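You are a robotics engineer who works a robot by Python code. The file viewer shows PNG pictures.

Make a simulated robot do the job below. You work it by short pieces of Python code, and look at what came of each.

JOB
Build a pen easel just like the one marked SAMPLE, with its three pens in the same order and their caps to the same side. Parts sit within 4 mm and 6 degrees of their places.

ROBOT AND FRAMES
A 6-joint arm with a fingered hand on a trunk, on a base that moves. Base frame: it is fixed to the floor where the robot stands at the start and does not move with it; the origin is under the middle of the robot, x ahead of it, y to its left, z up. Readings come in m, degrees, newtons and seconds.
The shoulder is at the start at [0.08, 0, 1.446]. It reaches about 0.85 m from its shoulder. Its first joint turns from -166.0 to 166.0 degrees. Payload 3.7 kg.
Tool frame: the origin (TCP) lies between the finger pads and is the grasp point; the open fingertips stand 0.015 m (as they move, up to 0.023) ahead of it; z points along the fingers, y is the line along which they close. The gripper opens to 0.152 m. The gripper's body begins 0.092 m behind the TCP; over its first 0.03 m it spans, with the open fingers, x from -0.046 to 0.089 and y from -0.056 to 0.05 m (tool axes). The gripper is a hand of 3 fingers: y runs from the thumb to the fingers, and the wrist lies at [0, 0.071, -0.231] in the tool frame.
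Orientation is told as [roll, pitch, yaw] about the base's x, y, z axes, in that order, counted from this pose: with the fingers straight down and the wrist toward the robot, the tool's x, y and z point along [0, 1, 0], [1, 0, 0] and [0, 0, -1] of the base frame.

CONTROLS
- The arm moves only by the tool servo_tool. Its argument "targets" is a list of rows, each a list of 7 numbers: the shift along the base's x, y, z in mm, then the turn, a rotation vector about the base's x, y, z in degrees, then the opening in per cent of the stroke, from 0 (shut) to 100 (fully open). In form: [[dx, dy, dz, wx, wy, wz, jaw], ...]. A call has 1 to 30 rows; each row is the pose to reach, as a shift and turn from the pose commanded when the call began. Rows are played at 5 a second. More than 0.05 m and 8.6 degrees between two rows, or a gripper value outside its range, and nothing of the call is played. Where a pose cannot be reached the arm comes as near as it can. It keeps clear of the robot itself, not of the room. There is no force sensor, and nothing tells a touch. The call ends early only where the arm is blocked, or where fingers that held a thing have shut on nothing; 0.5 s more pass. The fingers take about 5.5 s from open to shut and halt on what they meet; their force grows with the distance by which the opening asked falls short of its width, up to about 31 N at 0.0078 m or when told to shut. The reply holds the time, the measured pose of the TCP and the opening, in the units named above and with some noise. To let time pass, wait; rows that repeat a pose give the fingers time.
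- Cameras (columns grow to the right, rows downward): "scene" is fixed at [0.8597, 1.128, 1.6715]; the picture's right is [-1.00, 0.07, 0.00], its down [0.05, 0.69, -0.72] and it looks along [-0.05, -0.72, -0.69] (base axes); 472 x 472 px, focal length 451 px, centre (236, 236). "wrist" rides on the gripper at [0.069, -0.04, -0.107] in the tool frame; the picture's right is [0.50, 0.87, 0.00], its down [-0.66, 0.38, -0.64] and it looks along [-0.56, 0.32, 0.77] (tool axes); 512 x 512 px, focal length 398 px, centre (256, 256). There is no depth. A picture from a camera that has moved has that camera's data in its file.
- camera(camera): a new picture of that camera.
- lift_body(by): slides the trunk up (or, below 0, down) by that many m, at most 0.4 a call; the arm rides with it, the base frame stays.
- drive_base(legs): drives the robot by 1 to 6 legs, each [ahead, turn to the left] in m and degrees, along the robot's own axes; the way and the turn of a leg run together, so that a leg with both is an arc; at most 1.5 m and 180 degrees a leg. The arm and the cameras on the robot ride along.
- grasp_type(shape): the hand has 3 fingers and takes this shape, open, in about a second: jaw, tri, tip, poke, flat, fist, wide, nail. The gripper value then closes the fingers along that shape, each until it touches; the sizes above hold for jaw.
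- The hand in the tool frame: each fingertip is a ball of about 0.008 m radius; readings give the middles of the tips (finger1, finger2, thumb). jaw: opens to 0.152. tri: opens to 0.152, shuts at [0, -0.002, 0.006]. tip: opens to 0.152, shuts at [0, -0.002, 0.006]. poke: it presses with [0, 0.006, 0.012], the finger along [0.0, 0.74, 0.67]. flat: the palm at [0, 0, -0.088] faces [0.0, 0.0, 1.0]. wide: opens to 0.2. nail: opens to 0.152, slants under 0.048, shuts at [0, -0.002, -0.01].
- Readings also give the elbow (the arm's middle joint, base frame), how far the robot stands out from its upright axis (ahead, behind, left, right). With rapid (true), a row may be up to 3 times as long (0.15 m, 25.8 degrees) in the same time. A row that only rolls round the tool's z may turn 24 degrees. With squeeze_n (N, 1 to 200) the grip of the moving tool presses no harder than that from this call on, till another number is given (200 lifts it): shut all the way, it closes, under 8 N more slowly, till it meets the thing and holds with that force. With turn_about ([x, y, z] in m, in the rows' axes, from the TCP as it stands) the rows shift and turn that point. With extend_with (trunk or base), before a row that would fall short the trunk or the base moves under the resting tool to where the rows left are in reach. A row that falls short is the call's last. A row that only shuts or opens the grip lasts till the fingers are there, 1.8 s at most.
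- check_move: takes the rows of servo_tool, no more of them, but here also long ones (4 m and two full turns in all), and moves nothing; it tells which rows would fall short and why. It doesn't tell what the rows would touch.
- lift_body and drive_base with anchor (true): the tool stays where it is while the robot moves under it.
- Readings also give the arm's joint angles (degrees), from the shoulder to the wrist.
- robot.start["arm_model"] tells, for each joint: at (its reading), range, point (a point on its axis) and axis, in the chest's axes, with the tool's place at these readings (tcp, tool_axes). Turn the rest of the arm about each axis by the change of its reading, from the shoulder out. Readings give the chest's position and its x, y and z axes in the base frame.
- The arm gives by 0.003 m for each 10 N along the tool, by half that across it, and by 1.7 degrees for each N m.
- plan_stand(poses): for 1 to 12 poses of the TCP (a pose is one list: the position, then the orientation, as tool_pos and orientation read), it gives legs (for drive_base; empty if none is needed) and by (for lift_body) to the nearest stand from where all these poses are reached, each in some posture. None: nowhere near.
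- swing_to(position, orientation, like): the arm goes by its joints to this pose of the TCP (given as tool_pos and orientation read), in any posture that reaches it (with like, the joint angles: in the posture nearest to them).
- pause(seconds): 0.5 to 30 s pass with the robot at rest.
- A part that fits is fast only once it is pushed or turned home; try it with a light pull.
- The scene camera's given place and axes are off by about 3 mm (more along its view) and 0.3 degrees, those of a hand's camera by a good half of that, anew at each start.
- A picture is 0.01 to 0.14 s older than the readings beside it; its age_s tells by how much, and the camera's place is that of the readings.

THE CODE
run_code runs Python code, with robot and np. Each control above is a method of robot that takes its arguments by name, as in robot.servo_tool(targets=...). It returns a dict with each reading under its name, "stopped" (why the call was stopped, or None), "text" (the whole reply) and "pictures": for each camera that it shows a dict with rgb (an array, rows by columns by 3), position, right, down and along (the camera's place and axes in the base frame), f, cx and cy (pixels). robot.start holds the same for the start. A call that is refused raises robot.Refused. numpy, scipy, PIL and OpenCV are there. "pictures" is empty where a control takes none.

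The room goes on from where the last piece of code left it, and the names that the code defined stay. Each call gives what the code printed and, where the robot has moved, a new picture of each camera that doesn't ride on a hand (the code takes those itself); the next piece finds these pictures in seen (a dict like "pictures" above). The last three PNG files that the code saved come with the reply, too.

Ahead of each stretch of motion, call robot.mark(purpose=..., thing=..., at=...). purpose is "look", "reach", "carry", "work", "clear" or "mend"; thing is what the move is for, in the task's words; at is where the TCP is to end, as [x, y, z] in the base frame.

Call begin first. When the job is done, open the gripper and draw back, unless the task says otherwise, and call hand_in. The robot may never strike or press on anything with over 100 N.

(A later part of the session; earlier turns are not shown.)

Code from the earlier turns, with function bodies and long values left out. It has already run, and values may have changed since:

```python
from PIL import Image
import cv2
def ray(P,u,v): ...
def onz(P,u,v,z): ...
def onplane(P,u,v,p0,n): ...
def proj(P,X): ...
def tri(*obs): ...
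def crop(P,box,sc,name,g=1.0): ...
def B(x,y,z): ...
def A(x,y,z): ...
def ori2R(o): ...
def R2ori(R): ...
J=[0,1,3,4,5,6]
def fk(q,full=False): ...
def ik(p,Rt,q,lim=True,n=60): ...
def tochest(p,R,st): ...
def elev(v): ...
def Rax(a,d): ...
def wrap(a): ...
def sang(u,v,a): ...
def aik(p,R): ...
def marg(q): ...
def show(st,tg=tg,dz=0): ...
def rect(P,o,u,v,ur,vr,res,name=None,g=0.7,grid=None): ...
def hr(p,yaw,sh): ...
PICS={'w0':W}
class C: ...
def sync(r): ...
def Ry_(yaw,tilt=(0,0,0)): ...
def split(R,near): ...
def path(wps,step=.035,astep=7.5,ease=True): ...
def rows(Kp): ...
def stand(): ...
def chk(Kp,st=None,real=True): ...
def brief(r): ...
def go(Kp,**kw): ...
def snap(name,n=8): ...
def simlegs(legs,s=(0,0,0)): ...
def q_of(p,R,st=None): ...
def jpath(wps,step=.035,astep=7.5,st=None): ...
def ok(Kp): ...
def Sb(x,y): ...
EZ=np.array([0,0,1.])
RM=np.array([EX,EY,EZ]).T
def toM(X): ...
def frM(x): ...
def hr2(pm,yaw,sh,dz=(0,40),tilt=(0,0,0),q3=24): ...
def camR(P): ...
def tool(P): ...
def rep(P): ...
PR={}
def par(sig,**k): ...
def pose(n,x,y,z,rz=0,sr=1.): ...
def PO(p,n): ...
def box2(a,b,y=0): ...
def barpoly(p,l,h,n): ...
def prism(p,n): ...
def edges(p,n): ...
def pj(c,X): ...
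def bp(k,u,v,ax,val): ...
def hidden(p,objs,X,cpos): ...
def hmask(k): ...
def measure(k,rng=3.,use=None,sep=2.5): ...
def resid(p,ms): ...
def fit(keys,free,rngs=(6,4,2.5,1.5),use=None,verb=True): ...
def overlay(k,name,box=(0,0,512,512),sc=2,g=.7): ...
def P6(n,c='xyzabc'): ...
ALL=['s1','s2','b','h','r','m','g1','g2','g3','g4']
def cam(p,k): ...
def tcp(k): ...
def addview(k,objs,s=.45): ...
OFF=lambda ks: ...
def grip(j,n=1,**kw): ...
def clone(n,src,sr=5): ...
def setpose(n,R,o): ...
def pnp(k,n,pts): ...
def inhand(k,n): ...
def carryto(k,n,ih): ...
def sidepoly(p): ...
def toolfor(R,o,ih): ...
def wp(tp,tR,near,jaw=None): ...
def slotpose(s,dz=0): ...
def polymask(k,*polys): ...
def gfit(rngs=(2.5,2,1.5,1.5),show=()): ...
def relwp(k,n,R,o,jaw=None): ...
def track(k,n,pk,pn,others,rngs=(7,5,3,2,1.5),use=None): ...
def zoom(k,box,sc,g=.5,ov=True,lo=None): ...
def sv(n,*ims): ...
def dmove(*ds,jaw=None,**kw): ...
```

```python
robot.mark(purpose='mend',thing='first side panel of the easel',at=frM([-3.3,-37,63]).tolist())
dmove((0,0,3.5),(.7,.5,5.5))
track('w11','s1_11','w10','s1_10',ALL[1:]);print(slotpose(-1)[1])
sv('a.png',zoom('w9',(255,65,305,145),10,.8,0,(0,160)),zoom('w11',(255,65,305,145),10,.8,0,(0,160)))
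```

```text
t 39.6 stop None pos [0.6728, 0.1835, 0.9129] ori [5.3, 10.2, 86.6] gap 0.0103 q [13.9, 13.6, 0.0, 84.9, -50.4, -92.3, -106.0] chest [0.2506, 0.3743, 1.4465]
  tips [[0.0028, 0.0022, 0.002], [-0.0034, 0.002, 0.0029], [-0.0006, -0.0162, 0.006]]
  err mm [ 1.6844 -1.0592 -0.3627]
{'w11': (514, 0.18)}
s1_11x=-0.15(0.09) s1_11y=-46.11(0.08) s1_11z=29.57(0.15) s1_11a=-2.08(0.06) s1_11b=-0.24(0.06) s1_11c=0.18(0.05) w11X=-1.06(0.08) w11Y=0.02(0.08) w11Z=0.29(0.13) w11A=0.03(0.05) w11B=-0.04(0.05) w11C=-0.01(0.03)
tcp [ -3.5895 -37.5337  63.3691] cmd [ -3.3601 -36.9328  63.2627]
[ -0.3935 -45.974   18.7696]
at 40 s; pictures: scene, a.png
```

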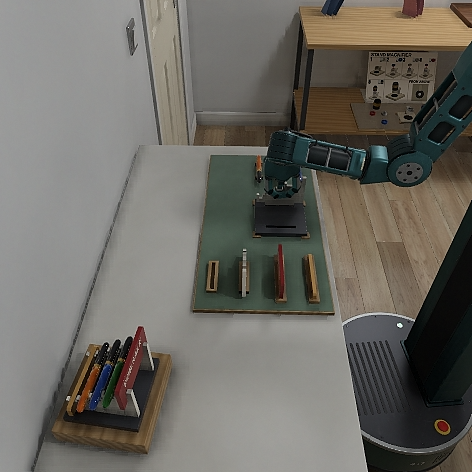

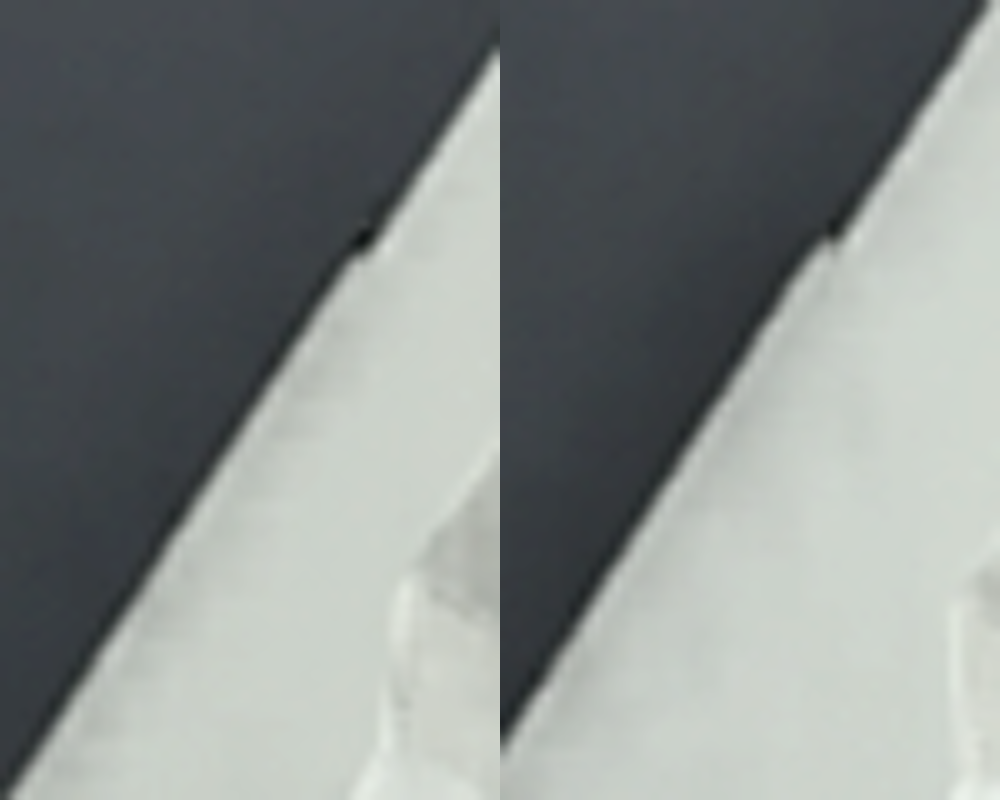

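```python
R,o=slotpose(-1,10.9)
w_=relwp('w11','s1_11',R,o+[.25,.2,0]);print(toM(w_[0]),w_)
k0=np.r_[w_[0],w_[1],w_[2],0]
def down(k0,zs): return np.array([k0+np.r_[0,0,z/1000,0,0,0,0] for z in zs])
go(down(k0,[0,-.4,-1.5,-3.5]))
track('w12','s1_12','w11','s1_11',ALL[1:]);print(slotpose(-1)[1])
sv('a.png',zoom('w11',(255,65,305,145),10,.8,0,(0,160)),zoom('w12',(255,65,305,145),10,.8,0,(0,160)))
```

```text
[ -3.2063 -37.8248  63.6698] (array([0.6712, 0.1837, 0.9137]), np.float64(86.12954293742601), array([-7.5846,  6.0357]), None)
t 40.7 stop None pos [0.6709, 0.1824, 0.9114] ori [5.3, 8.3, 86.5] gap 0.0103 q [15.1, 14.0, 0.0, 84.9, -48.3, -92.1, -107.1] chest [0.2502, 0.3745, 1.4466]
  tips [[0.0028, 0.0022, 0.002], [-0.0034, 0.002, 0.0029], [-0.0006, -0.0162, 0.006]]
  err mm [-0.2831 -1.2567  1.2302]
{'w12': (553, 0.16)}
s1_12x=0.02(0.08) s1_12y=-46.42(0.07) s1_12z=28.40(0.15) s1_12a=-1.30(0.06) s1_12b=-0.09(0.06) s1_12c=0.29(0.04) w12X=-0.81(0.08) w12Y=0.35(0.07) w12Z=0.37(0.13) w12A=0.03(0.05) w12B=-0.04(0.04) w12C=0.00(0.03)
tcp [ -3.2993 -38.2376  62.2667] cmd [ -3.2063 -37.8248  60.1698]
[ -0.3935 -45.974   18.7696]
at 41 s; pictures: scene, a.png
```

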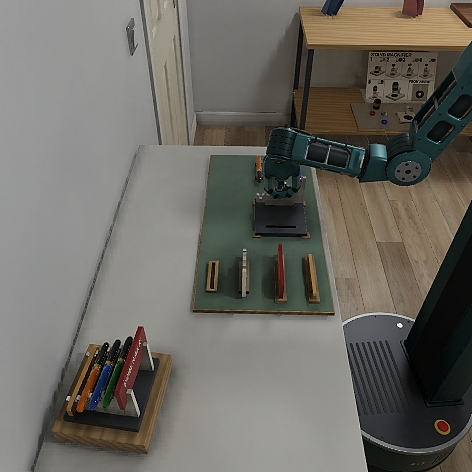

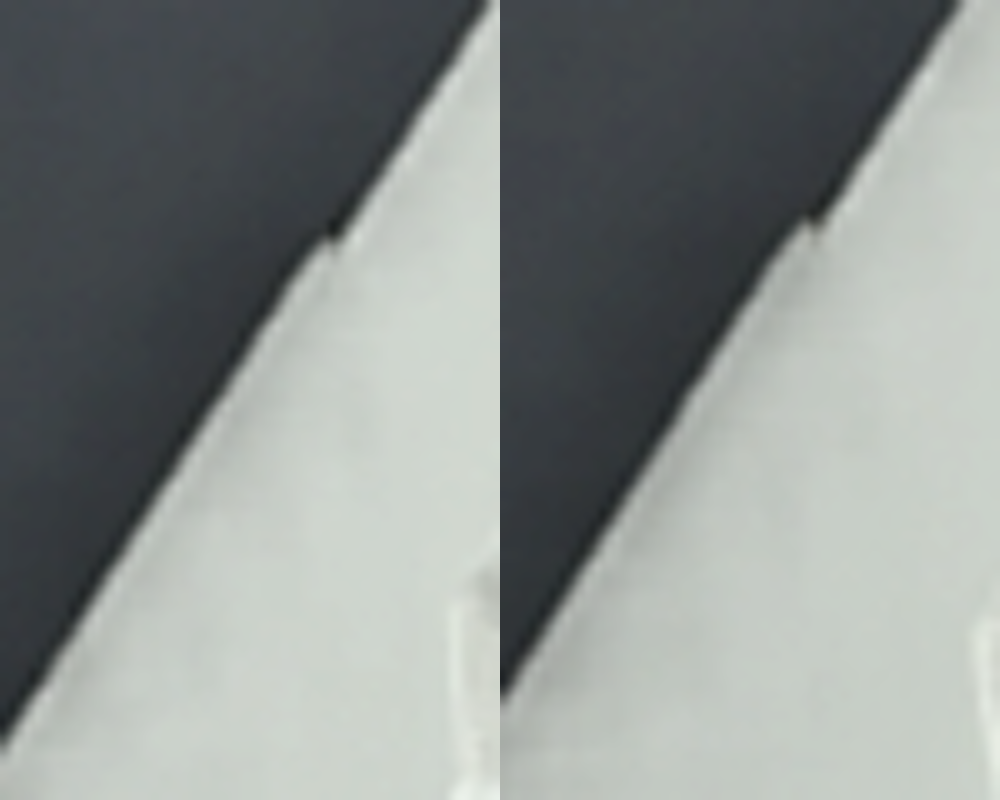

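```python
dmove((0,.2,3),(-.1,1.0,4))
track('w13','s1_13','w12','s1_12',ALL[1:]);print(slotpose(-1)[1])
sv('a.png',zoom('w12',(235,65,305,175),7,.8,0,(0,160)),zoom('w13',(235,65,305,175),7,.8,0,(0,160)))
```

```text
t 41.4 stop None pos [0.672, 0.1816, 0.9159] ori [5.3, 8.2, 86.4] gap 0.0103 q [15.1, 14.0, 0.0, 85.6, -48.3, -92.5, -107.5] chest [0.2505, 0.3743, 1.4465]
  tips [[0.0028, 0.0022, 0.002], [-0.0034, 0.002, 0.0029], [-0.0006, -0.0162, 0.006]]
  err mm [ 0.8206 -3.0616  1.7302]
{'w13': (607, 0.18)}
s1_13x=0.63(0.08) s1_13y=-46.65(0.08) s1_13z=31.11(0.16) s1_13a=-2.11(0.06) s1_13b=-0.46(0.06) s1_13c=0.34(0.05) w13X=-0.48(0.08) w13Y=0.73(0.08) w13Z=-0.30(0.15) w13A=0.08(0.05) w13B=-0.09(0.05) w13C=-0.01(0.03)
tcp [ -2.9352 -38.0062  65.1411] cmd [ -3.3063 -36.8248  64.1698]
[ -0.3935 -45.974   18.7696]
at 41 s; pictures: scene, a.png
```

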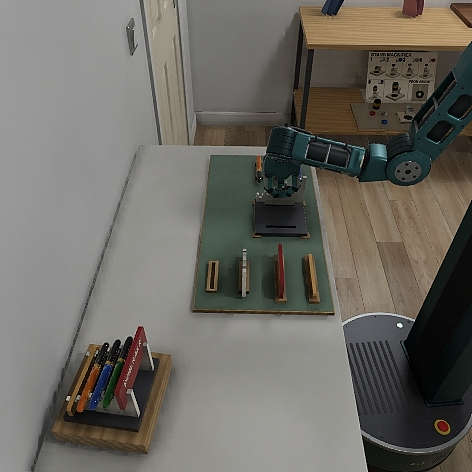

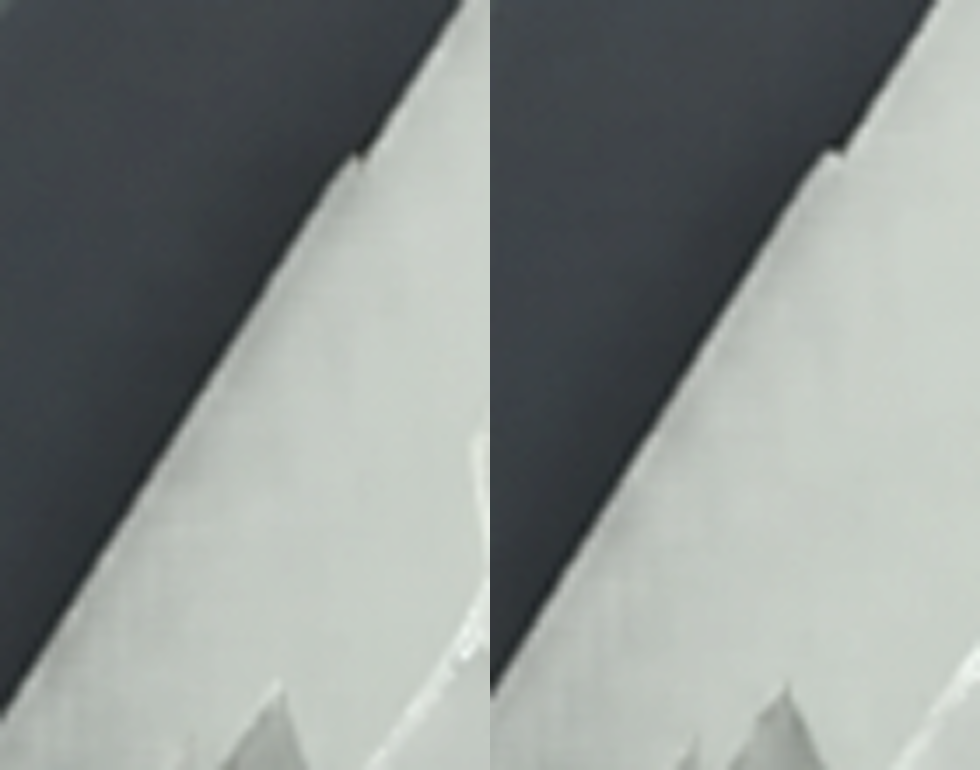

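```python
dmove((-1.0,1.6,-1.2))
track('w14','s1_14','w13','s1_13',ALL[1:]);print(slotpose(-1)[1])
sv('a.png',zoom('w13',(235,65,305,175),7,.8,0,(0,160)),zoom('w14',(235,65,305,175),7,.8,0,(0,160)))
```

```text
t 42.0 stop None pos [0.67, 0.1846, 0.9131] ori [5.3, 8.2, 86.5] gap 0.0103 q [14.7, 13.7, 0.0, 85.6, -48.3, -92.6, -107.2] chest [0.2505, 0.3744, 1.4465]
  tips [[0.0047, 0.0022, 0.0029], [-0.0038, 0.0024, 0.0042], [-0.0006, -0.0162, 0.006]]
  err mm [-0.3373 -1.7501  0.1302]
{'w14': (582, 0.17)}
s1_14x=-0.32(0.08) s1_14y=-44.98(0.07) s1_14z=29.66(0.15) s1_14a=-3.02(0.06) s1_14b=-0.89(0.06) s1_14c=0.57(0.04) w14X=0.07(0.07) w14Y=0.69(0.07) w14Z=0.71(0.14) w14A=0.06(0.05) w14B=-0.08(0.05) w14C=-0.03(0.03)
tcp [ -4.1988 -35.8378  63.7297] cmd [ -4.3063 -35.2248  62.9698]
[ -0.3935 -45.974   18.7696]
at 42 s; pictures: scene, a.png
```

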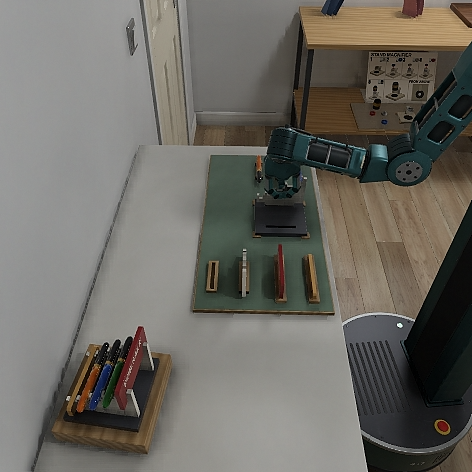

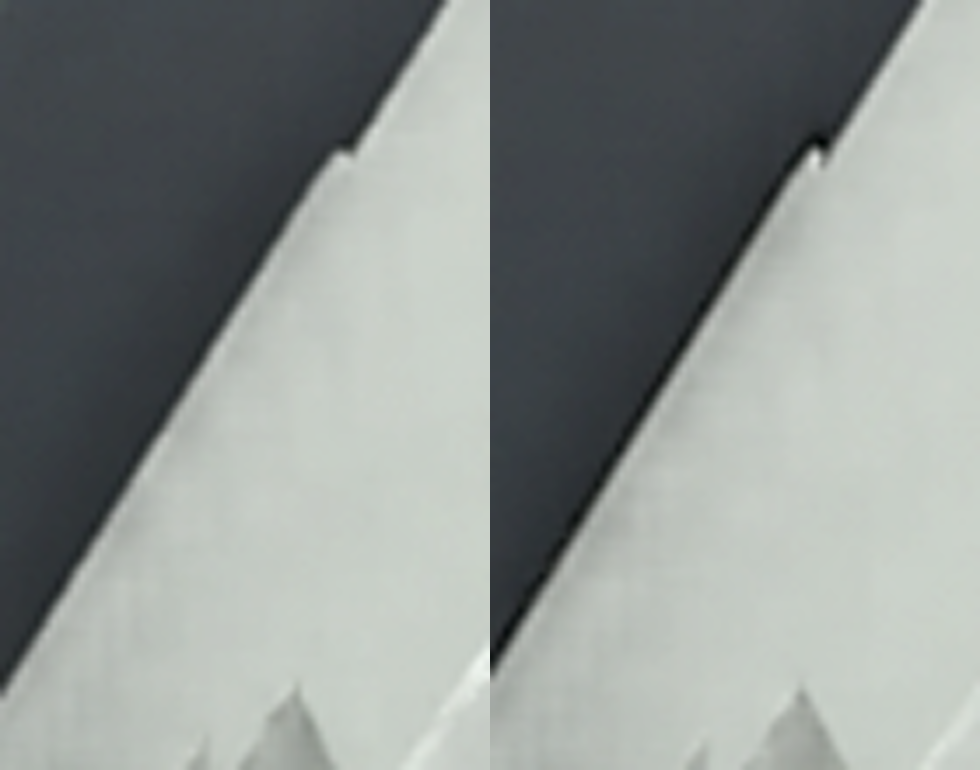

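```python
robot.mark(purpose='carry',thing='first side panel of the easel',at=frM([-4.3,-36.5,52]).tolist())
dmove((0,0,-2.5),(0,0,-4.5))
track('w15','s1_15','w14','s1_14',ALL[1:]);print(slotpose(-1)[1])
sv('a.png',zoom('w14',(235,65,305,175),7,.8,0,(0,160)),zoom('w15',(235,65,305,175),7,.8,0,(0,160)))
```

```text
t 42.7 stop None pos [0.6704, 0.1853, 0.909] ori [5.3, 8.2, 86.4] gap 0.0103 q [14.8, 13.6, 0.0, 84.7, -48.3, -92.0, -106.4] chest [0.2506, 0.3744, 1.4465]
  tips [[0.0047, 0.0022, 0.0029], [-0.0038, 0.0024, 0.0042], [-0.0006, -0.0162, 0.006]]
  err mm [ 0.0627 -1.0501  0.5302]
{'w15': (576, 0.16)}
s1_15x=-0.59(0.08) s1_15y=-45.21(0.07) s1_15z=25.14(0.14) s1_15a=-3.73(0.06) s1_15b=-1.08(0.06) s1_15c=0.51(0.04) w15X=-0.24(0.07) w15Y=-0.37(0.07) w15Z=0.07(0.13) w15A=0.06(0.05) w15B=-0.06(0.05) w15C=-0.04(0.03)
tcp [ -4.5301 -35.6084  59.1648] cmd [ -4.3063 -35.2248  58.4698]
[ -0.3935 -45.974   18.7696]
at 43 s; pictures: scene, a.png
```

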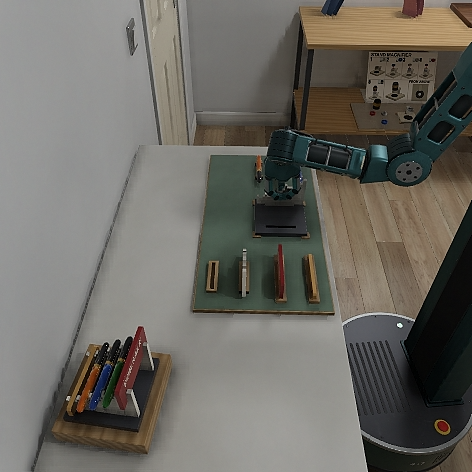

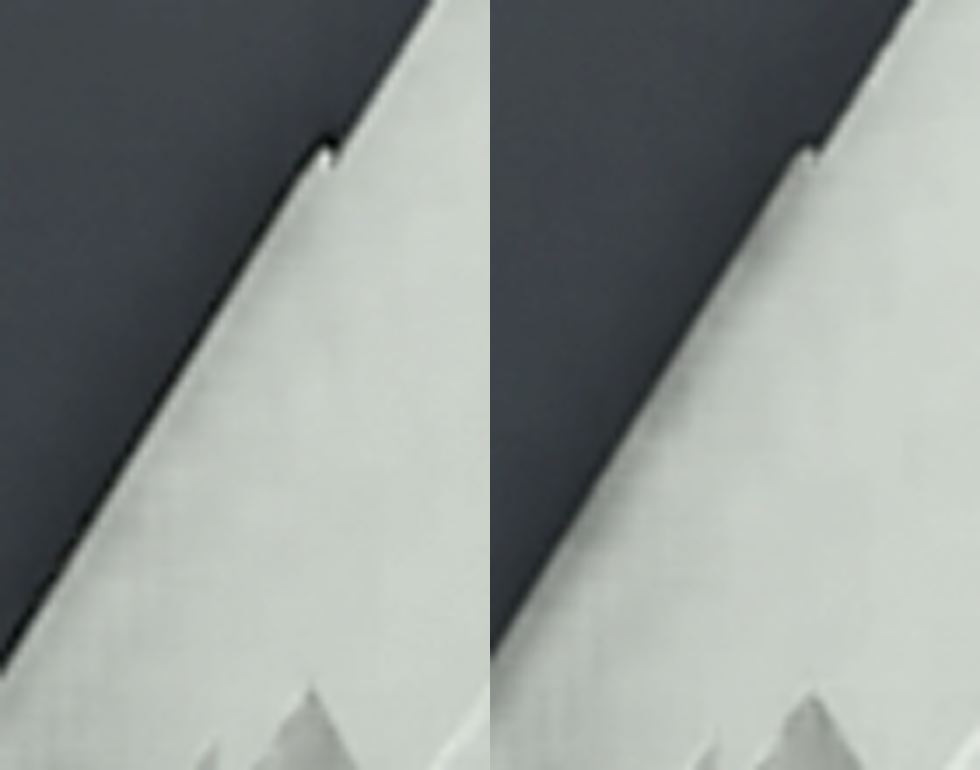

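```python
R,o=slotpose(-1,5.5)
w_=relwp('w15','s1_15',Rax(EZ,.15)@R,o+[.2,.6,0]);print(toM(w_[0]),w_)
k0=np.r_[w_[0],w_[1],w_[2],0]
robot.mark(purpose='work',thing='first side panel of the easel',at=(w_[0]-[0,0,.0055]).tolist())
go(down(k0,[0,-2,-4.5,-7,-9]))
track('w16','s1_16','w15','s1_15',ALL[1:]);print(slotpose(-1)[1])
overlay('w16','c.png',(140,0,512,372),2.8,.6)
```

```text
[ -3.2354 -37.6118  58.2249] (array([0.6712, 0.1839, 0.9082]), np.float64(86.16271988737063), array([-3.7601,  6.7504]), None)
t 44.0 stop None pos [0.6722, 0.1837, 0.9025] ori [6.4, 4.3, 86.5] gap 0.0103 q [17.1, 15.4, 0.0, 82.0, -44.5, -91.3, -108.3] chest [0.2486, 0.3753, 1.4463]
  tips [[0.0047, 0.0022, 0.0029], [-0.0038, 0.0024, 0.0042], [-0.0006, -0.0162, 0.006]]
  err mm [ 1.0255 -0.1715  3.2751]
{'w16': (659, 0.15)}
s1_16x=-0.02(0.08) s1_16y=-45.81(0.06) s1_16z=18.76(0.14) s1_16a=-1.20(0.06) s1_16b=-0.03(0.05) s1_16c=0.66(0.04) w16X=-0.72(0.07) w16Y=-0.66(0.05) w16Z=0.54(0.12) w16A=0.07(0.04) w16B=-0.04(0.04) w16C=-0.01(0.03)
tcp [ -3.0974 -37.7772  53.2053] cmd [ -3.2354 -37.6118  49.2249]
[ -0.3935 -45.974   18.7696]
at 44 s; pictures: scene, c.png
```

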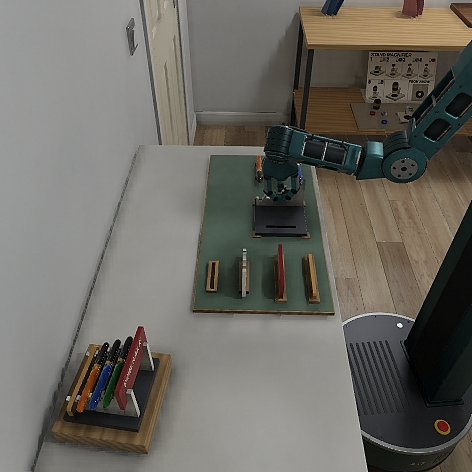

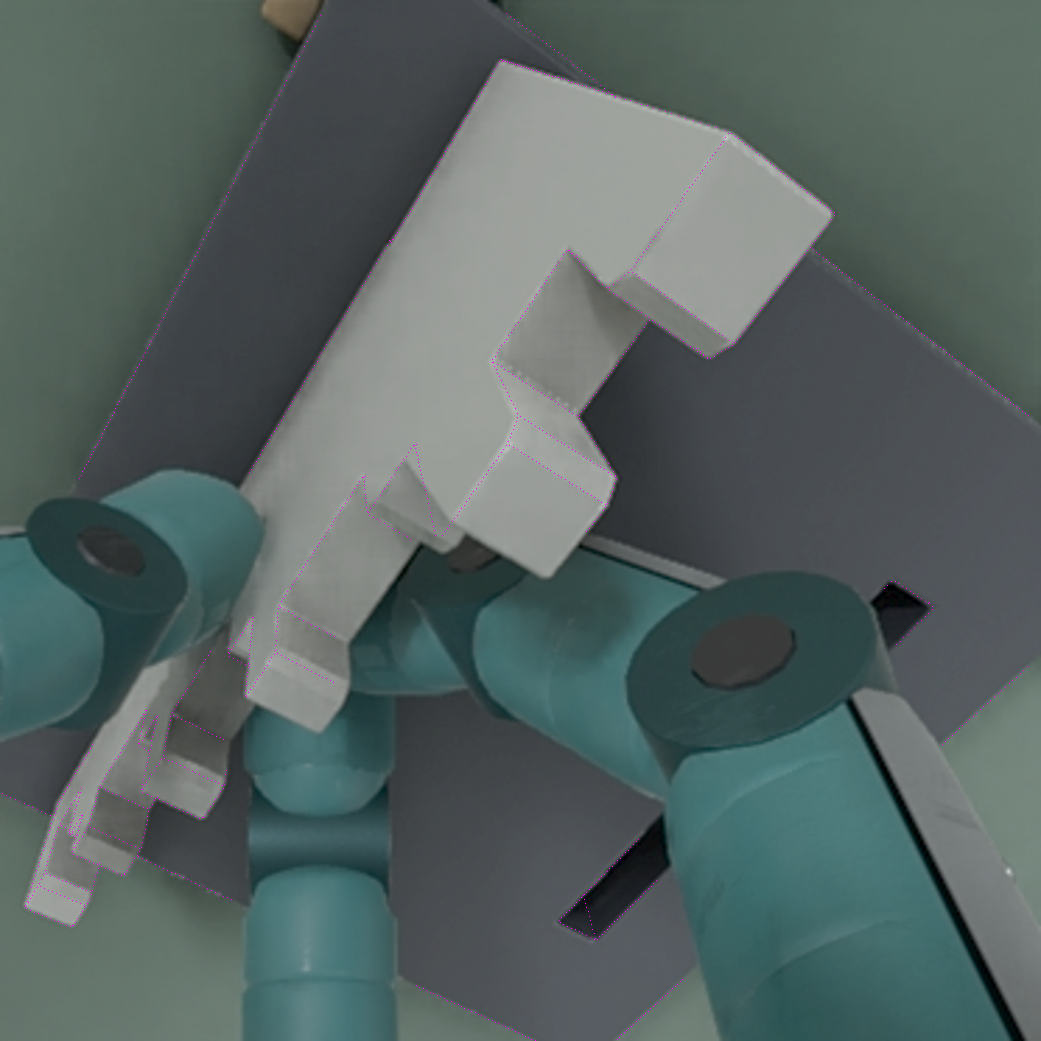

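```python
dmove((0,-.3,-2.5),(0,-.3,-2.6),(0,-.3,2),(0,-.3,5.5))
track('w17','s1_17','w16','s1_16',ALL[1:]);print(slotpose(-1)[1])
overlay('w17','c.png',(140,0,512,372),2.8,.6)
```

```text
t 45.2 stop None pos [0.6709, 0.1837, 0.9062] ori [6.5, 4.2, 86.5] gap 0.0103 q [17.3, 15.2, 0.0, 83.1, -44.3, -92.0, -109.1] chest [0.2498, 0.3749, 1.4452]
  tips [[0.0038, 0.0024, 0.003], [-0.0039, 0.0018, 0.0025], [-0.0006, -0.0162, 0.006]]
  err mm [-0.2458  0.1272  1.4751]
{'w17': (652, 0.16)}
s1_17x=-0.23(0.09) s1_17y=-45.84(0.06) s1_17z=21.53(0.14) s1_17a=-1.16(0.06) s1_17b=-1.21(0.05) s1_17c=0.72(0.04) w17X=-0.12(0.08) w17Y=0.10(0.05) w17Z=-0.28(0.13) w17A=0.07(0.04) w17B=-0.04(0.04) w17C=0.01(0.03)
tcp [ -3.8623 -37.6726  56.0843] cmd [ -3.2354 -37.9118  54.7249]
[ -0.3935 -45.974   18.7696]
at 45 s; pictures: scene, c.png
```

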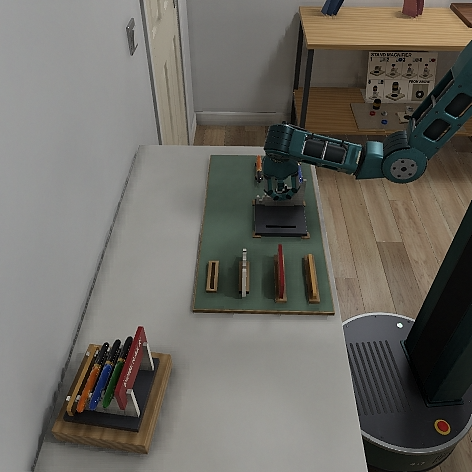

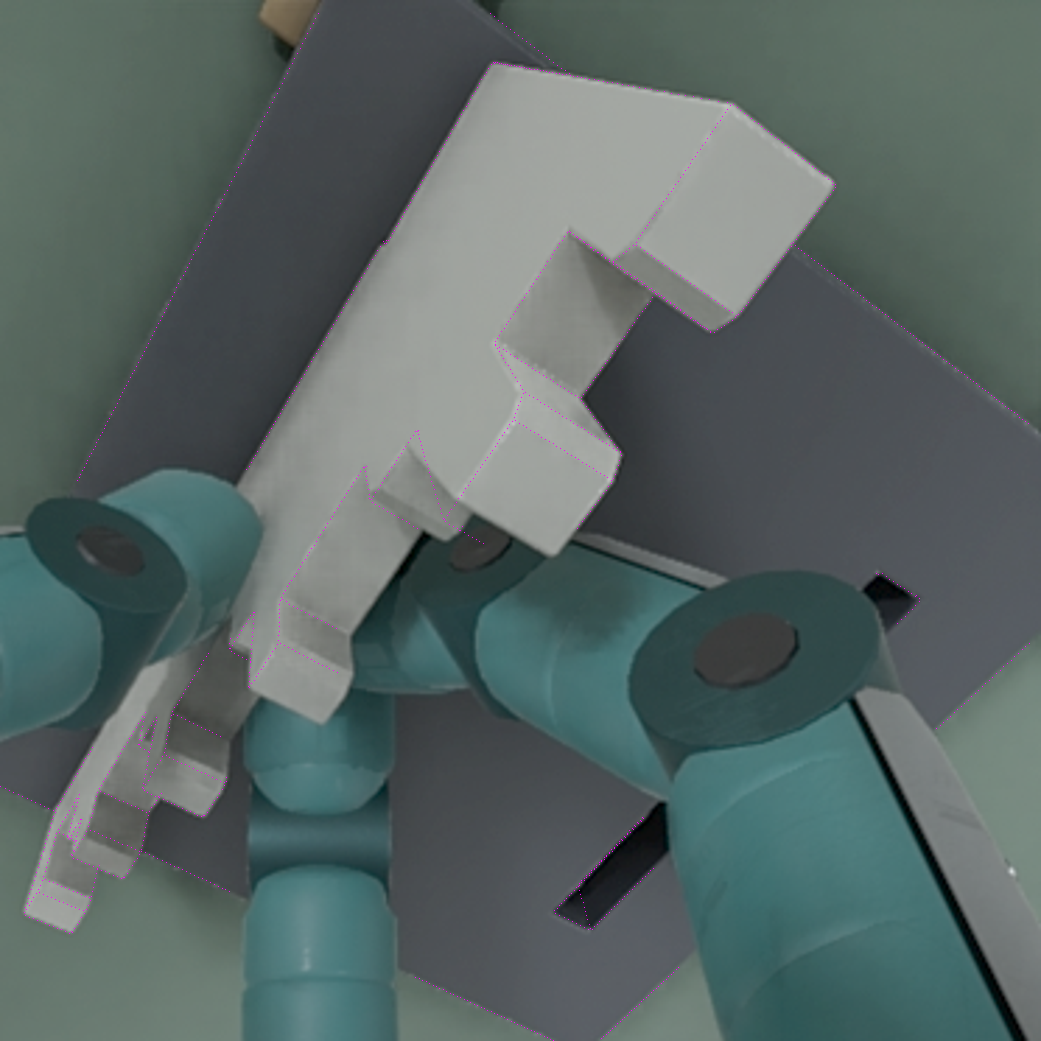

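```python
def qs(pm,psi,tilt=(0,0,0),h=1.4454,b=(.25,.3754,.9)):
    so=aik(*tochest(frM(pm),Ry_(psi-5.5,RM@np.array(tilt,float)),[*b,h]));return np.round(so[0][J]).astype(int) if so else None
for t in(-30,-20,-10,0,10,20,30):
    print(t,*[(n,qs(p,180,(t,0,0))) for n,p in(('s2',[88,225,55]),('yel',[-72,213,30]),('red',[3,213,55]),('yelP',[47,0,45]),('redP',[-56,0,125]),('blu',[-72,-210,22]))],sep='\n   ')
V=sidepoly(PR);m=cv2.moments(V.astype(np.float32));print('com',m['m10']/m['m00'],m['m01']/m['m00'],m['m00']*8/1000)
```

```text
-30
   ('s2', array([ -24,   25,   62,  -45,  -67, -150]))
   ('yel', array([ -37,    1,   92,  -47,  -80, -144]))
   ('red', array([ -29,   10,   85,  -45,  -76, -152]))
   ('yelP', array([  7,   7,  88, -28, -53, 176]))
   ('redP', array([  8,  -9, 122, -23, -70, 167]))
   ('blu', array([ 51,   2,  88,  15, -44, 118]))
-20
   ('s2', array([ -19,   21,   72,  -35,  -65, -155]))
   ('yel', array([ -32,   -4,  100,  -39,  -75, -146]))
   ('red', array([ -24,    7,   93,  -35,  -73, -155]))
   ('yelP', array([ 14,   7,  91, -13, -55, 169]))
   ('redP', array([ 17,  -8, 125,  -9, -74, 161]))
   ('blu', array([ 56,   6,  87,  23, -55, 117]))
-10
   ('s2', array([ -14,   18,   79,  -23,  -63, -159]))
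   ('yel', array([ -25,   -7,  106,  -29,  -69, -149]))
   ('red', array([ -18,    4,   99,  -24,  -70, -158]))
   ('yelP', array([ 20,   8,  91,   1, -59, 162]))
   ('redP', array([ 26,  -5, 125,   5, -79, 158]))
   ('blu', array([ 60,  11,  82,  29, -64, 117]))
0
   ('s2', array([  -9,   16,   83,  -11,  -61, -163]))
   ('yel', array([ -16,  -10,  110,  -16,  -62, -155]))
   ('red', array([ -11,    2,  102,  -12,  -66, -162]))
   ('yelP', array([ 26,  10,  90,  14, -62, 158]))
   ('redP', array([ 34,  -2, 123,  17, -84, 157]))
   ('blu', array([ 63,  17,  74,  35, -71, 118]))
10
   ('s2', array([  -3,   15,   85,    2,  -58, -167]))
   ('yel', array([  -7,  -12,  111,   -1,  -57, -163]))
   ('red', array([  -4,    0,  104,    1,  -63, -167]))
   ('yelP', array([ 32,  13,  85,  26, -66, 154]))
   ('redP', array([ 41,   1, 119,  28, -88, 156]))
   ('blu', array([ 66,  24,  63,  40, -75, 118]))
20
   ('s2', array([   3,   14,   84,   15,  -56, -173]))
   ('yel', array([   3,  -13,  109,   16,  -54, -174]))
   ('red', array([   4,   -1,  102,   16,  -60, -173]))
   ('yelP', array([ 37,  16,  78,  36, -69, 151]))
   ('redP', array([ 47,   4, 112,  38, -92, 157]))
   ('blu', array([ 68,  33,  44,  45, -77, 115]))
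30
   ('s2', array([   8,   14,   80,   30,  -54, -180]))
   ('yel', array([ 13, -13, 105,  33, -55, 175]))
   ('red', array([ 11,  -1,  99,  30, -59, 180]))
   ('yelP', array([ 41,  20,  68,  46, -71, 147]))
   ('redP', array([ 52,   7, 104,  47, -94, 157]))
   ('blu', None)
com -13.682591248782908 25.08572811912507 58.37640514040357
at 45 s; pictures: none, as the robot has not moved
```

```python
dmove((0,0,-3),(0,-.2,-6.5),(0,-.2,-6.6),(0,-.2,-3.5))
robot.mark(purpose='clear',thing='first side panel of the easel',at=frM([0,-38,135]).tolist())
for j in (3,6,9):
    grip(j);snap('g%d'%j,2)
sv('a.png',*[zoom('g%d'%j,(140,140,380,380),2,.7,0) for j in (3,6,9)])
```

```text
t 46.2 stop None pos [0.6726, 0.1829, 0.9033] ori [6.4, 4.2, 86.5] gap 0.0104 q [17.2, 15.3, 0.0, 82.4, -44.3, -91.5, -108.5] chest [0.25, 0.3748, 1.4452]
  tips [[0.0036, 0.0018, 0.0022], [-0.0039, 0.0018, 0.0025], [-0.0006, -0.0162, 0.006]]
  err mm [ 1.4734 -0.4738  2.0751]
t 46.8 stop None pos [0.6722, 0.183, 0.9033] ori [6.4, 4.2, 86.5] gap 0.0104 q [17.3, 15.2, 0.0, 82.4, -44.3, -91.5, -108.5] chest [0.2499, 0.3748, 1.4452]
  tips [[0.0036, 0.0018, 0.0022], [-0.0039, 0.0018, 0.0025], [-0.0006, -0.0162, 0.006]]
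  err mm [ 1.0734 -0.3738  2.0751]
t 47.5 stop None pos [0.6721, 0.1824, 0.9033] ori [6.5, 4.2, 86.5] gap 0.0111 q [17.3, 15.3, 0.0, 82.3, -44.4, -91.5, -108.5] chest [0.2497, 0.3745, 1.4452]
  tips [[0.0036, 0.0018, 0.0022], [-0.0039, 0.0018, 0.0025], [-0.0001, -0.0173, 0.0052]]
  err mm [ 0.9734 -0.9738  2.0751]
t 48.2 stop None pos [0.6706, 0.1841, 0.9017] ori [6.5, 4.2, 86.5] gap 0.0125 q [17.2, 15.2, 0.0, 82.2, -44.4, -91.4, -108.5] chest [0.25, 0.3745, 1.4452]
  tips [[0.0054, 0.0033, 0.003], [-0.0058, 0.0044, 0.0051], [-0.0004, -0.0183, 0.0082]]
  err mm [-0.5266  0.7262  0.4751]
at 48 s; pictures: scene, a.png
```

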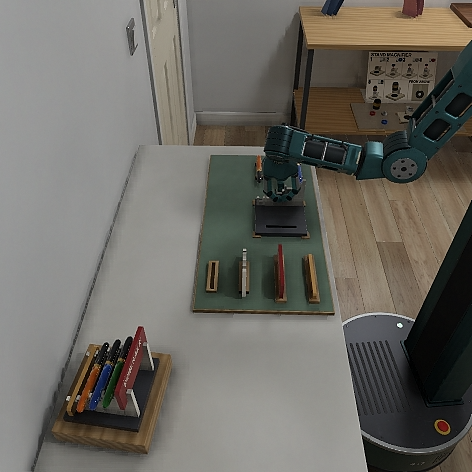

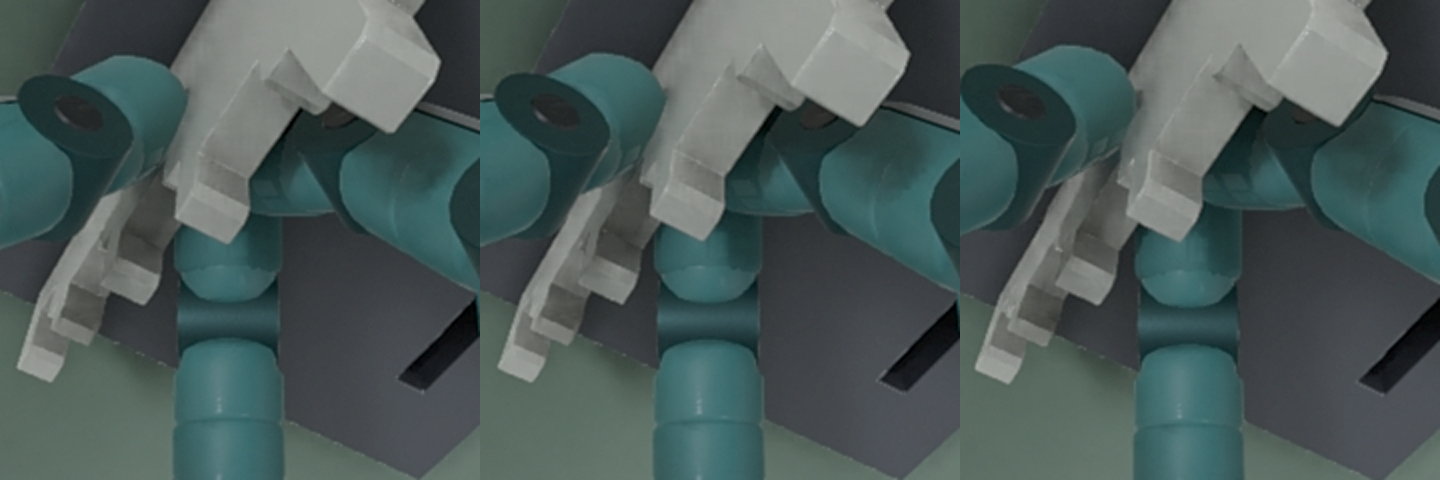

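```python
def band(pm,psi,tilt=(0,0,0),b=(.25,.3754,.9),br=None):
    g=[]
    for h in np.arange(1.25,1.6,.004):
        so=aik(*tochest(frM(pm),Ry_(psi-5.5,RM@np.array(tilt,float)),[*b,h]))
        if so and marg(so[0])>.3:g.append((h,so[0][6]))
    return '%.3f-%.3f q7 %4d'%(g[0][0],g[-1][0],g[-1][1]) if g else ' '*9+'-'+' '*9
for ty in(-15,-8,0,8):
    print(ty,[band([100,227,48],0,(tx,ty,0)) for tx in(-30,-15,0,15,30)])
print(band([-13,38,50],-90),band([-13,52,50],90))
items=[('s2',[94,227,48]),('yel',[-66,213,28]),('yelP',[53,0,43]),('red',[9,213,52]),('redP',[-50,0,122]),('blu',[-67,-210,22]),('grn',[-7,-210,22]),('org',[53,-210,22]),('orgP',[30,0,57]),('grnP',[-22,0,89])]
for b in [(.25,.3754,.9),(.17,.374,.9),(.12,.373,.9),(.25,.3754,-60),(.25,.3754,60),(.22,.1,-30),(.2,.0,0)]:
    print(b)
    for n,p in items:print('  %5s'%n,band(np.array(p)+[7,0,0],0,b=b),'|',band(np.array(p)+[7,0,0],0,(0,-15,0),b=b),'|',band(np.array(p)-[7,0,0],180,b=b))
```

```text
-15 ['1.402-1.414 q7   36', '1.430-1.474 q7   25', '1.438-1.506 q7   11', '1.434-1.510 q7   -3', '1.422-1.486 q7  -17']
-8 ['1.366-1.366 q7   34', '1.414-1.430 q7   23', '1.434-1.462 q7   11', '1.434-1.470 q7   -2', '1.422-1.446 q7  -14']
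0 ['         -         ', '         -         ', '         -         ', '1.406-1.406 q7    0', '         -         ']
8 ['         -         ', '         -         ', '         -         ', '         -         ', '         -         ']
1.434-1.598 q7   49 1.346-1.598 q7  -71
(0.25, 0.3754, 0.9)
     s2 1.398-1.398 q7   11 | 1.438-1.506 q7   11 | 1.250-1.590 q7 -132
    yel 1.522-1.578 q7   10 | 1.490-1.598 q7   14 | 1.250-1.598 q7 -135
   yelP 1.446-1.454 q7  -13 | 1.458-1.542 q7  -13 | 1.250-1.598 q7  133
    red 1.502-1.530 q7   10 | 1.494-1.598 q7   11 | 1.250-1.598 q7 -147
   redP          -          | 1.574-1.598 q7  -21 | 1.314-1.598 q7  144
    blu 1.406-1.446 q7  -38 | 1.398-1.514 q7  -40 | 1.250-1.562 q7   83
    grn 1.354-1.370 q7  -37 | 1.370-1.458 q7  -38 | 1.250-1.526 q7   97
    org          -          | 1.326-1.382 q7  -36 | 1.250-1.482 q7  107
   orgP 1.482-1.502 q7  -13 | 1.482-1.578 q7  -14 | 1.250-1.598 q7  140
   grnP 1.554-1.590 q7  -14 | 1.534-1.598 q7  -18 | 1.270-1.598 q7  143
(0.17, 0.374, 0.9)
     s2          -          | 1.342-1.366 q7   11 | 1.250-1.510 q7 -148
    yel 1.474-1.498 q7   11 | 1.466-1.570 q7   11 | 1.250-1.598 q7 -137
   yelP          -          | 1.394-1.442 q7  -11 | 1.250-1.550 q7  139
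    red 1.414-1.414 q7   11 | 1.446-1.518 q7   10 | 1.250-1.598 q7 -135
   redP 1.550-1.570 q7  -12 | 1.550-1.598 q7  -15 | 1.274-1.598 q7  152
    blu 1.338-1.346 q7  -37 | 1.366-1.446 q7  -36 | 1.250-1.522 q7   98
    grn          -          | 1.314-1.362 q7  -34 | 1.250-1.470 q7  112
    org          -          |          -          | 1.250-1.402 q7  123
   orgP          -          | 1.430-1.490 q7  -12 | 1.250-1.586 q7  130
   grnP 1.490-1.498 q7  -12 | 1.502-1.586 q7  -12 | 1.250-1.598 q7  150
(0.12, 0.373, 0.9)
     s2          -          |          -          | 1.250-1.438 q7 -156
    yel 1.422-1.430 q7   11 | 1.438-1.522 q7   11 | 1.250-1.594 q7 -118
   yelP          -          | 1.322-1.342 q7  -11 | 1.250-1.498 q7  149
    red          -          | 1.398-1.446 q7   10 | 1.250-1.554 q7 -144
   redP 1.494-1.498 q7  -11 | 1.522-1.598 q7  -11 | 1.250-1.598 q7  155
    blu          -          | 1.330-1.386 q7  -34 | 1.250-1.486 q7  109
    grn          -          | 1.250-1.250 q7  -34 | 1.250-1.422 q7  121
    org          -          |          -          | 1.250-1.326 q7  132
   orgP          -          | 1.374-1.410 q7  -11 | 1.250-1.538 q7  147
   grnP          -          | 1.466-1.530 q7  -11 | 1.250-1.598 q7  150
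(0.25, 0.3754, -60)
     s2          -          | 1.378-1.426 q7   18 | 1.250-1.538 q7 -124
    yel 1.486-1.526 q7   18 | 1.466-1.590 q7   20 | 1.250-1.598 q7 -117
   yelP 1.422-1.422 q7   -5 | 1.446-1.522 q7   -5 | 1.438-1.598 q7  155
    red 1.450-1.462 q7   18 | 1.458-1.550 q7   18 | 1.250-1.598 q7 -125
   redP 1.598-1.598 q7   -6 | 1.578-1.598 q7   -7 | 1.426-1.598 q7  166
    blu 1.438-1.474 q7  -28 | 1.426-1.542 q7  -30 | 1.250-1.590 q7   88
    grn 1.382-1.394 q7  -28 | 1.398-1.486 q7  -28 | 1.250-1.554 q7  102
    org          -          | 1.350-1.406 q7  -27 | 1.250-1.506 q7  116
   orgP 1.466-1.474 q7   -5 | 1.478-1.562 q7   -5 | 1.438-1.598 q7  163
   grnP 1.546-1.574 q7   -5 | 1.534-1.598 q7   -6 | 1.422-1.598 q7  165
(0.25, 0.3754, 60)
     s2          -          | 1.402-1.454 q7    4 | 1.498-1.558 q7 -164
    yel 1.506-1.546 q7    3 | 1.486-1.598 q7    3 | 1.510-1.598 q7 -166
   yelP          -          | 1.402-1.458 q7  -20 | 1.250-1.554 q7  122
    red 1.470-1.482 q7    3 | 1.478-1.566 q7    3 | 1.574-1.598 q7 -169
   redP 1.554-1.582 q7  -20 | 1.546-1.598 q7  -26 | 1.282-1.598 q7  136
    blu 1.290-1.294 q7  -46 | 1.322-1.402 q7  -45 | 1.250-1.478 q7   97
    grn          -          | 1.262-1.310 q7  -43 | 1.250-1.430 q7  106
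    org          -          |          -          | 1.250-1.358 q7  116
   orgP 1.398-1.398 q7  -20 | 1.434-1.506 q7  -19 | 1.250-1.590 q7  107
   grnP 1.494-1.514 q7  -20 | 1.498-1.594 q7  -21 | 1.250-1.598 q7  132
(0.22, 0.1, -30)
     s2          -          |          -          | 1.250-1.322 q7 -119
    yel 1.318-1.338 q7   47 | 1.334-1.430 q7   47 | 1.250-1.490 q7  -93
   yelP 1.398-1.398 q7   22 | 1.426-1.502 q7   21 | 1.250-1.578 q7 -112
    red          -          | 1.298-1.350 q7   45 | 1.250-1.458 q7 -105
   redP 1.570-1.598 q7   25 | 1.554-1.598 q7   31 | 1.302-1.598 q7 -130
    blu 1.522-1.574 q7   -1 | 1.490-1.598 q7   -1 |          -         
    grn 1.486-1.518 q7   -1 | 1.474-1.586 q7   -1 |          -         
    org 1.434-1.442 q7   -1 | 1.446-1.530 q7   -1 | 1.598-1.598 q7  169
   orgP 1.442-1.450 q7   22 | 1.454-1.542 q7   21 | 1.250-1.598 q7 -117
   grnP 1.522-1.550 q7   22 | 1.510-1.598 q7   26 | 1.254-1.598 q7 -127
(0.2, 0.0, 0)
     s2          -          |          -          |          -         
    yel          -          | 1.254-1.322 q7   54 | 1.250-1.410 q7  -98
   yelP 1.338-1.338 q7   29 | 1.390-1.458 q7   27 | 1.250-1.546 q7 -107
    red          -          |          -          | 1.250-1.362 q7 -107
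   redP 1.538-1.574 q7   29 | 1.526-1.598 q7   36 | 1.286-1.598 q7 -121
    blu 1.518-1.566 q7    5 | 1.486-1.598 q7    7 | 1.286-1.598 q7 -153
    grn 1.482-1.510 q7    5 | 1.470-1.578 q7    5 | 1.346-1.598 q7 -156
    org 1.426-1.434 q7    5 | 1.438-1.522 q7    5 | 1.402-1.594 q7 -143
   orgP 1.394-1.398 q7   29 | 1.422-1.498 q7   28 | 1.250-1.578 q7 -102
   grnP 1.486-1.510 q7   28 | 1.482-1.586 q7   30 | 1.250-1.598 q7 -116
at 48 s; pictures: none, as the robot has not moved
```

```python
def TM(tx,ty): return (RM@[tx,ty,0.])[:2]
def grasp(pm,psi,tilt=(0,0),off=(0,-7.2,5.5),jaw=None):
    t=TM(*tilt);tR=RM.T@Ry_(psi-5.5,(*t,0));return (frM(np.array(pm)-tR@off),psi-5.5,t,jaw)
for ty in(-4,-5,-6,-7):print(ty,band(toM(grasp([93.9,227,48],0,(0,ty))[0]),0,(0,ty,0)))
C.r['robot x, y, heading']=[.25,.3754,.9]
y_,t_=split(C.R,C.yaw)
Kp=path([(C.p+[0,0,.004],y_,t_,24),(frM([0,-38,122]),82,(0,0),32),(frM([95,60,112]),42,(8,-15),32),grasp([93.9,165,68],0.2,(0,-14),jaw=32),grasp([93.9,227,48],0.2,(0,-6),jaw=22)],step=.025)
print(len(Kp));chk(Kp)
```

```text
-4 1.426-1.438 q7   11
-5 1.430-1.446 q7   11
-6 1.434-1.454 q7   11
-7 1.438-1.462 q7   11
20
[ 0.671  0.183  0.913 86.088 -3.67   6.591 26.178] (array([  17.,   15.,   85.,  -44.,  -93., -110.]), np.float64(21.6))
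[ 0.672  0.183  0.938 85.32  -2.813  5.063 29.866] (array([  18.,   15.,   91.,  -43.,  -97., -113.]), np.float64(18.1))
[ 0.673  0.183  0.962 83.766 -1.308  2.368 31.654] (array([  19.,   15.,   97.,  -42., -100., -115.]), np.float64(14.6))
[ 0.68   0.186  0.972 79.319  1.2   -2.213 32.   ] (array([  20.,   15.,  100.,  -39., -103., -111.]), np.float64(12.3))
[ 0.699  0.198  0.971 73.227  3.118 -5.791 32.   ] (array([  20.,   17.,   97.,  -37., -105., -103.]), np.float64(9.9))
[ 0.72   0.212  0.969 67.113  4.642 -8.655 32.   ] (array([  18.,   19.,   94.,  -35., -108.,  -95.]), np.float64(7.4))
[  0.739   0.227   0.968  60.886   5.927 -11.078  32.   ] (array([  17.,   21.,   90.,  -32., -110.,  -86.]), np.float64(5.1))
[  0.757   0.243   0.966  54.223   7.018 -13.139  32.   ] (array([  15.,   24.,   86.,  -29., -112.,  -77.]), np.float64(2.7))
[  0.772   0.26    0.964  47.073   7.798 -14.616  32.   ] (array([  14.,   26.,   82.,  -26., -115.,  -68.]), np.float64(0.2))
[  0.779   0.276   0.961  39.75    7.94  -14.998  32.   ] (array([  12.,   28.,   79.,  -23., -118.,  -59.]), np.float64(-2.8))
[  0.782   0.289   0.958  32.44    7.205 -14.97   32.   ] (array([  11.,   29.,   77.,  -20., -121.,  -50.]), np.float64(-5.6))
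[  0.784   0.301   0.954  25.191   6.008 -14.917  32.   ] (array([  10.,   30.,   74.,  -16., -123.,  -40.]), np.float64(-7.7))
[  0.786   0.312   0.95   17.99    4.545 -14.837  32.   ] (array([   9.,   30.,   72.,  -13., -124.,  -31.]), np.float64(-9.2))
[  0.787   0.324   0.946  10.829   2.9   -14.724  32.   ] (array([   7.,   31.,   70.,   -9., -125.,  -21.]), np.float64(-9.9))
[  0.789   0.337   0.94    3.703   1.114 -14.558  32.   ] (array([   6.,   31.,   68.,   -4., -125.,  -10.]), np.float64(-9.8))
[  0.791   0.357   0.932  -3.117  -0.723 -14.264  32.   ] (array([   3.,   32.,   66.,    0., -123.,    1.]), np.float64(-8.3))
[  0.793   0.38    0.924  -5.3    -1.34  -13.801  31.908] (array([   1.,   33.,   63.,    3., -121.,    6.]), np.float64(-6.1))
[  0.796   0.403   0.916  -5.3    -1.237 -11.376  28.96 ] (array([  -2.,   36.,   55.,    4., -119.,    9.]), np.float64(-3.7))
[ 0.799  0.426  0.908 -5.3   -0.883 -7.779 24.316] (array([  -4.,   42.,   41.,    6., -114.,   11.]), np.float64(0.8))
[ 0.8    0.437  0.904 -5.3   -0.575 -5.972 22.   ] (array([  -5.,   47.,   29.,    7., -109.,   12.]), np.float64(5.6))
would fall short: row 10, 11, 12, 13, 14, 15, 16, 17, 18, 19, 20 (row 10: joint 5 at its end (1 is at the shoulder); short by 0.014 m and 6.0 degrees; another posture of the arm reaches the last pose; with extend_with the robot looks for a place from which the rows are in reach)
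fingertips at the last pose, as now bent (base frame): [[0.804, 0.442, 0.902], [0.804, 0.43, 0.901], [0.782, 0.438, 0.896]]
at 48 s; pictures: scene
```

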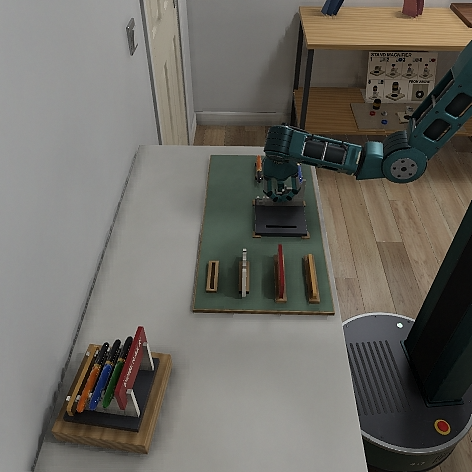

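```python
K1=path([(C.p+[0,0,.004],y_,t_,24),(frM([0,-38,122]),82,(0,0),34)],step=.02)
K1=np.vstack([np.r_[C.p,y_,t_[:2],22],K1])
sav=(C.p.copy(),C.R.copy(),C.yaw,C.jaw)
def setC(k):C.p=k[:3].copy();C.R=Ry_(k[3],(k[4],k[5],0));C.yaw=k[3];C.jaw=k[6]
setC(K1[-1])
K2=path([(frM([95,45,88]),48,(10,-13),34),grasp([95,110,56],12,(4,-13),jaw=34),grasp([93.9,160,50],0.2,(0,-10),jaw=34),grasp([93.9,227,48],0.2,(0,-6),jaw=22)],step=.025)
C.p,C.R,C.yaw,C.jaw=sav
print(len(K1),len(K2));chk(K2,real=False);print(ok(np.vstack([K1,K2])))
```

```text
6 18
[ 0.684  0.189  0.969 79.785  1.223 -1.325 34.   ] (array([  20.,   16.,   98.,  -39., -103., -111.]), np.float64(12.3))
[ 0.705  0.2    0.964 75.187  3.525 -3.986 34.   ] (array([  19.,   18.,   94.,  -37., -104., -104.]), np.float64(11.2))
[ 0.725  0.211  0.958 70.239  5.63  -6.624 34.   ] (array([  18.,   21.,   90.,  -34., -105.,  -97.]), np.float64(10.2))
[ 0.744  0.223  0.953 64.704  7.512 -9.169 34.   ] (array([  17.,   23.,   85.,  -31., -106.,  -89.]), np.float64(9.3))
[  0.762   0.237   0.947  58.268   9.051 -11.419  34.   ] (array([  16.,   25.,   80.,  -28., -107.,  -80.]), np.float64(8.2))
[  0.774   0.25    0.941  51.364   9.897 -12.786  34.   ] (array([  15.,   27.,   76.,  -25., -108.,  -71.]), np.float64(6.5))
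[  0.779   0.263   0.935  44.276   9.891 -13.057  34.   ] (array([  14.,   29.,   72.,  -22., -111.,  -63.]), np.float64(4.1))
[  0.781   0.273   0.931  37.21    9.208 -13.147  34.   ] (array([  13.,   30.,   69.,  -20., -113.,  -55.]), np.float64(1.9))
[  0.783   0.282   0.926  30.198   8.094 -13.216  34.   ] (array([  12.,   31.,   66.,  -17., -115.,  -47.]), np.float64(-0.0))
[  0.785   0.291   0.922  23.237   6.698 -13.267  34.   ] (array([  11.,   32.,   64.,  -15., -117.,  -38.]), np.float64(-1.5))
[  0.786   0.302   0.918  16.314   5.119 -13.303  34.   ] (array([  10.,   32.,   62.,  -11., -118.,  -29.]), np.float64(-2.6))
[  0.788   0.315   0.915   9.413   3.446 -13.322  34.   ] (array([   9.,   33.,   60.,   -7., -118.,  -20.]), np.float64(-3.3))
[  0.79    0.333   0.911   2.577   1.637 -12.894  34.   ] (array([   7.,   33.,   58.,   -3., -118.,  -10.]), np.float64(-3.4))
[  0.792   0.355   0.908  -3.555  -0.355 -11.146  34.   ] (array([   4.,   35.,   54.,    1., -118.,    1.]), np.float64(-3.0))
[ 0.794  0.379  0.906 -5.3   -0.958 -9.454 33.771] (array([   1.,   38.,   49.,    3., -117.,    6.]), np.float64(-1.8))
[ 0.796  0.402  0.905 -5.3   -0.918 -7.999 30.736] (array([  -2.,   41.,   43.,    4., -115.,    9.]), np.float64(0.0))
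[ 0.798  0.426  0.904 -5.3   -0.744 -6.625 25.243] (array([  -4.,   44.,   35.,    6., -112.,   11.]), np.float64(3.1))
[ 0.8    0.437  0.904 -5.3   -0.575 -5.972 22.   ] (array([  -5.,   47.,   29.,    7., -109.,   12.]), np.float64(5.6))
would fall short: row 16, 17, 18, 19, 20, 21, 22, 23, 24 (row 16: joint 5 at its end (1 is at the shoulder); short by 0.005 m and 4.0 degrees; another posture of the arm reaches the last pose; with extend_with the robot looks for a place from which the rows are in reach)
fingertips at the last pose, as now bent (base frame): [[0.804, 0.442, 0.902], [0.804, 0.43, 0.901], [0.782, 0.438, 0.896]]
False
at 48 s; pictures: scene
```

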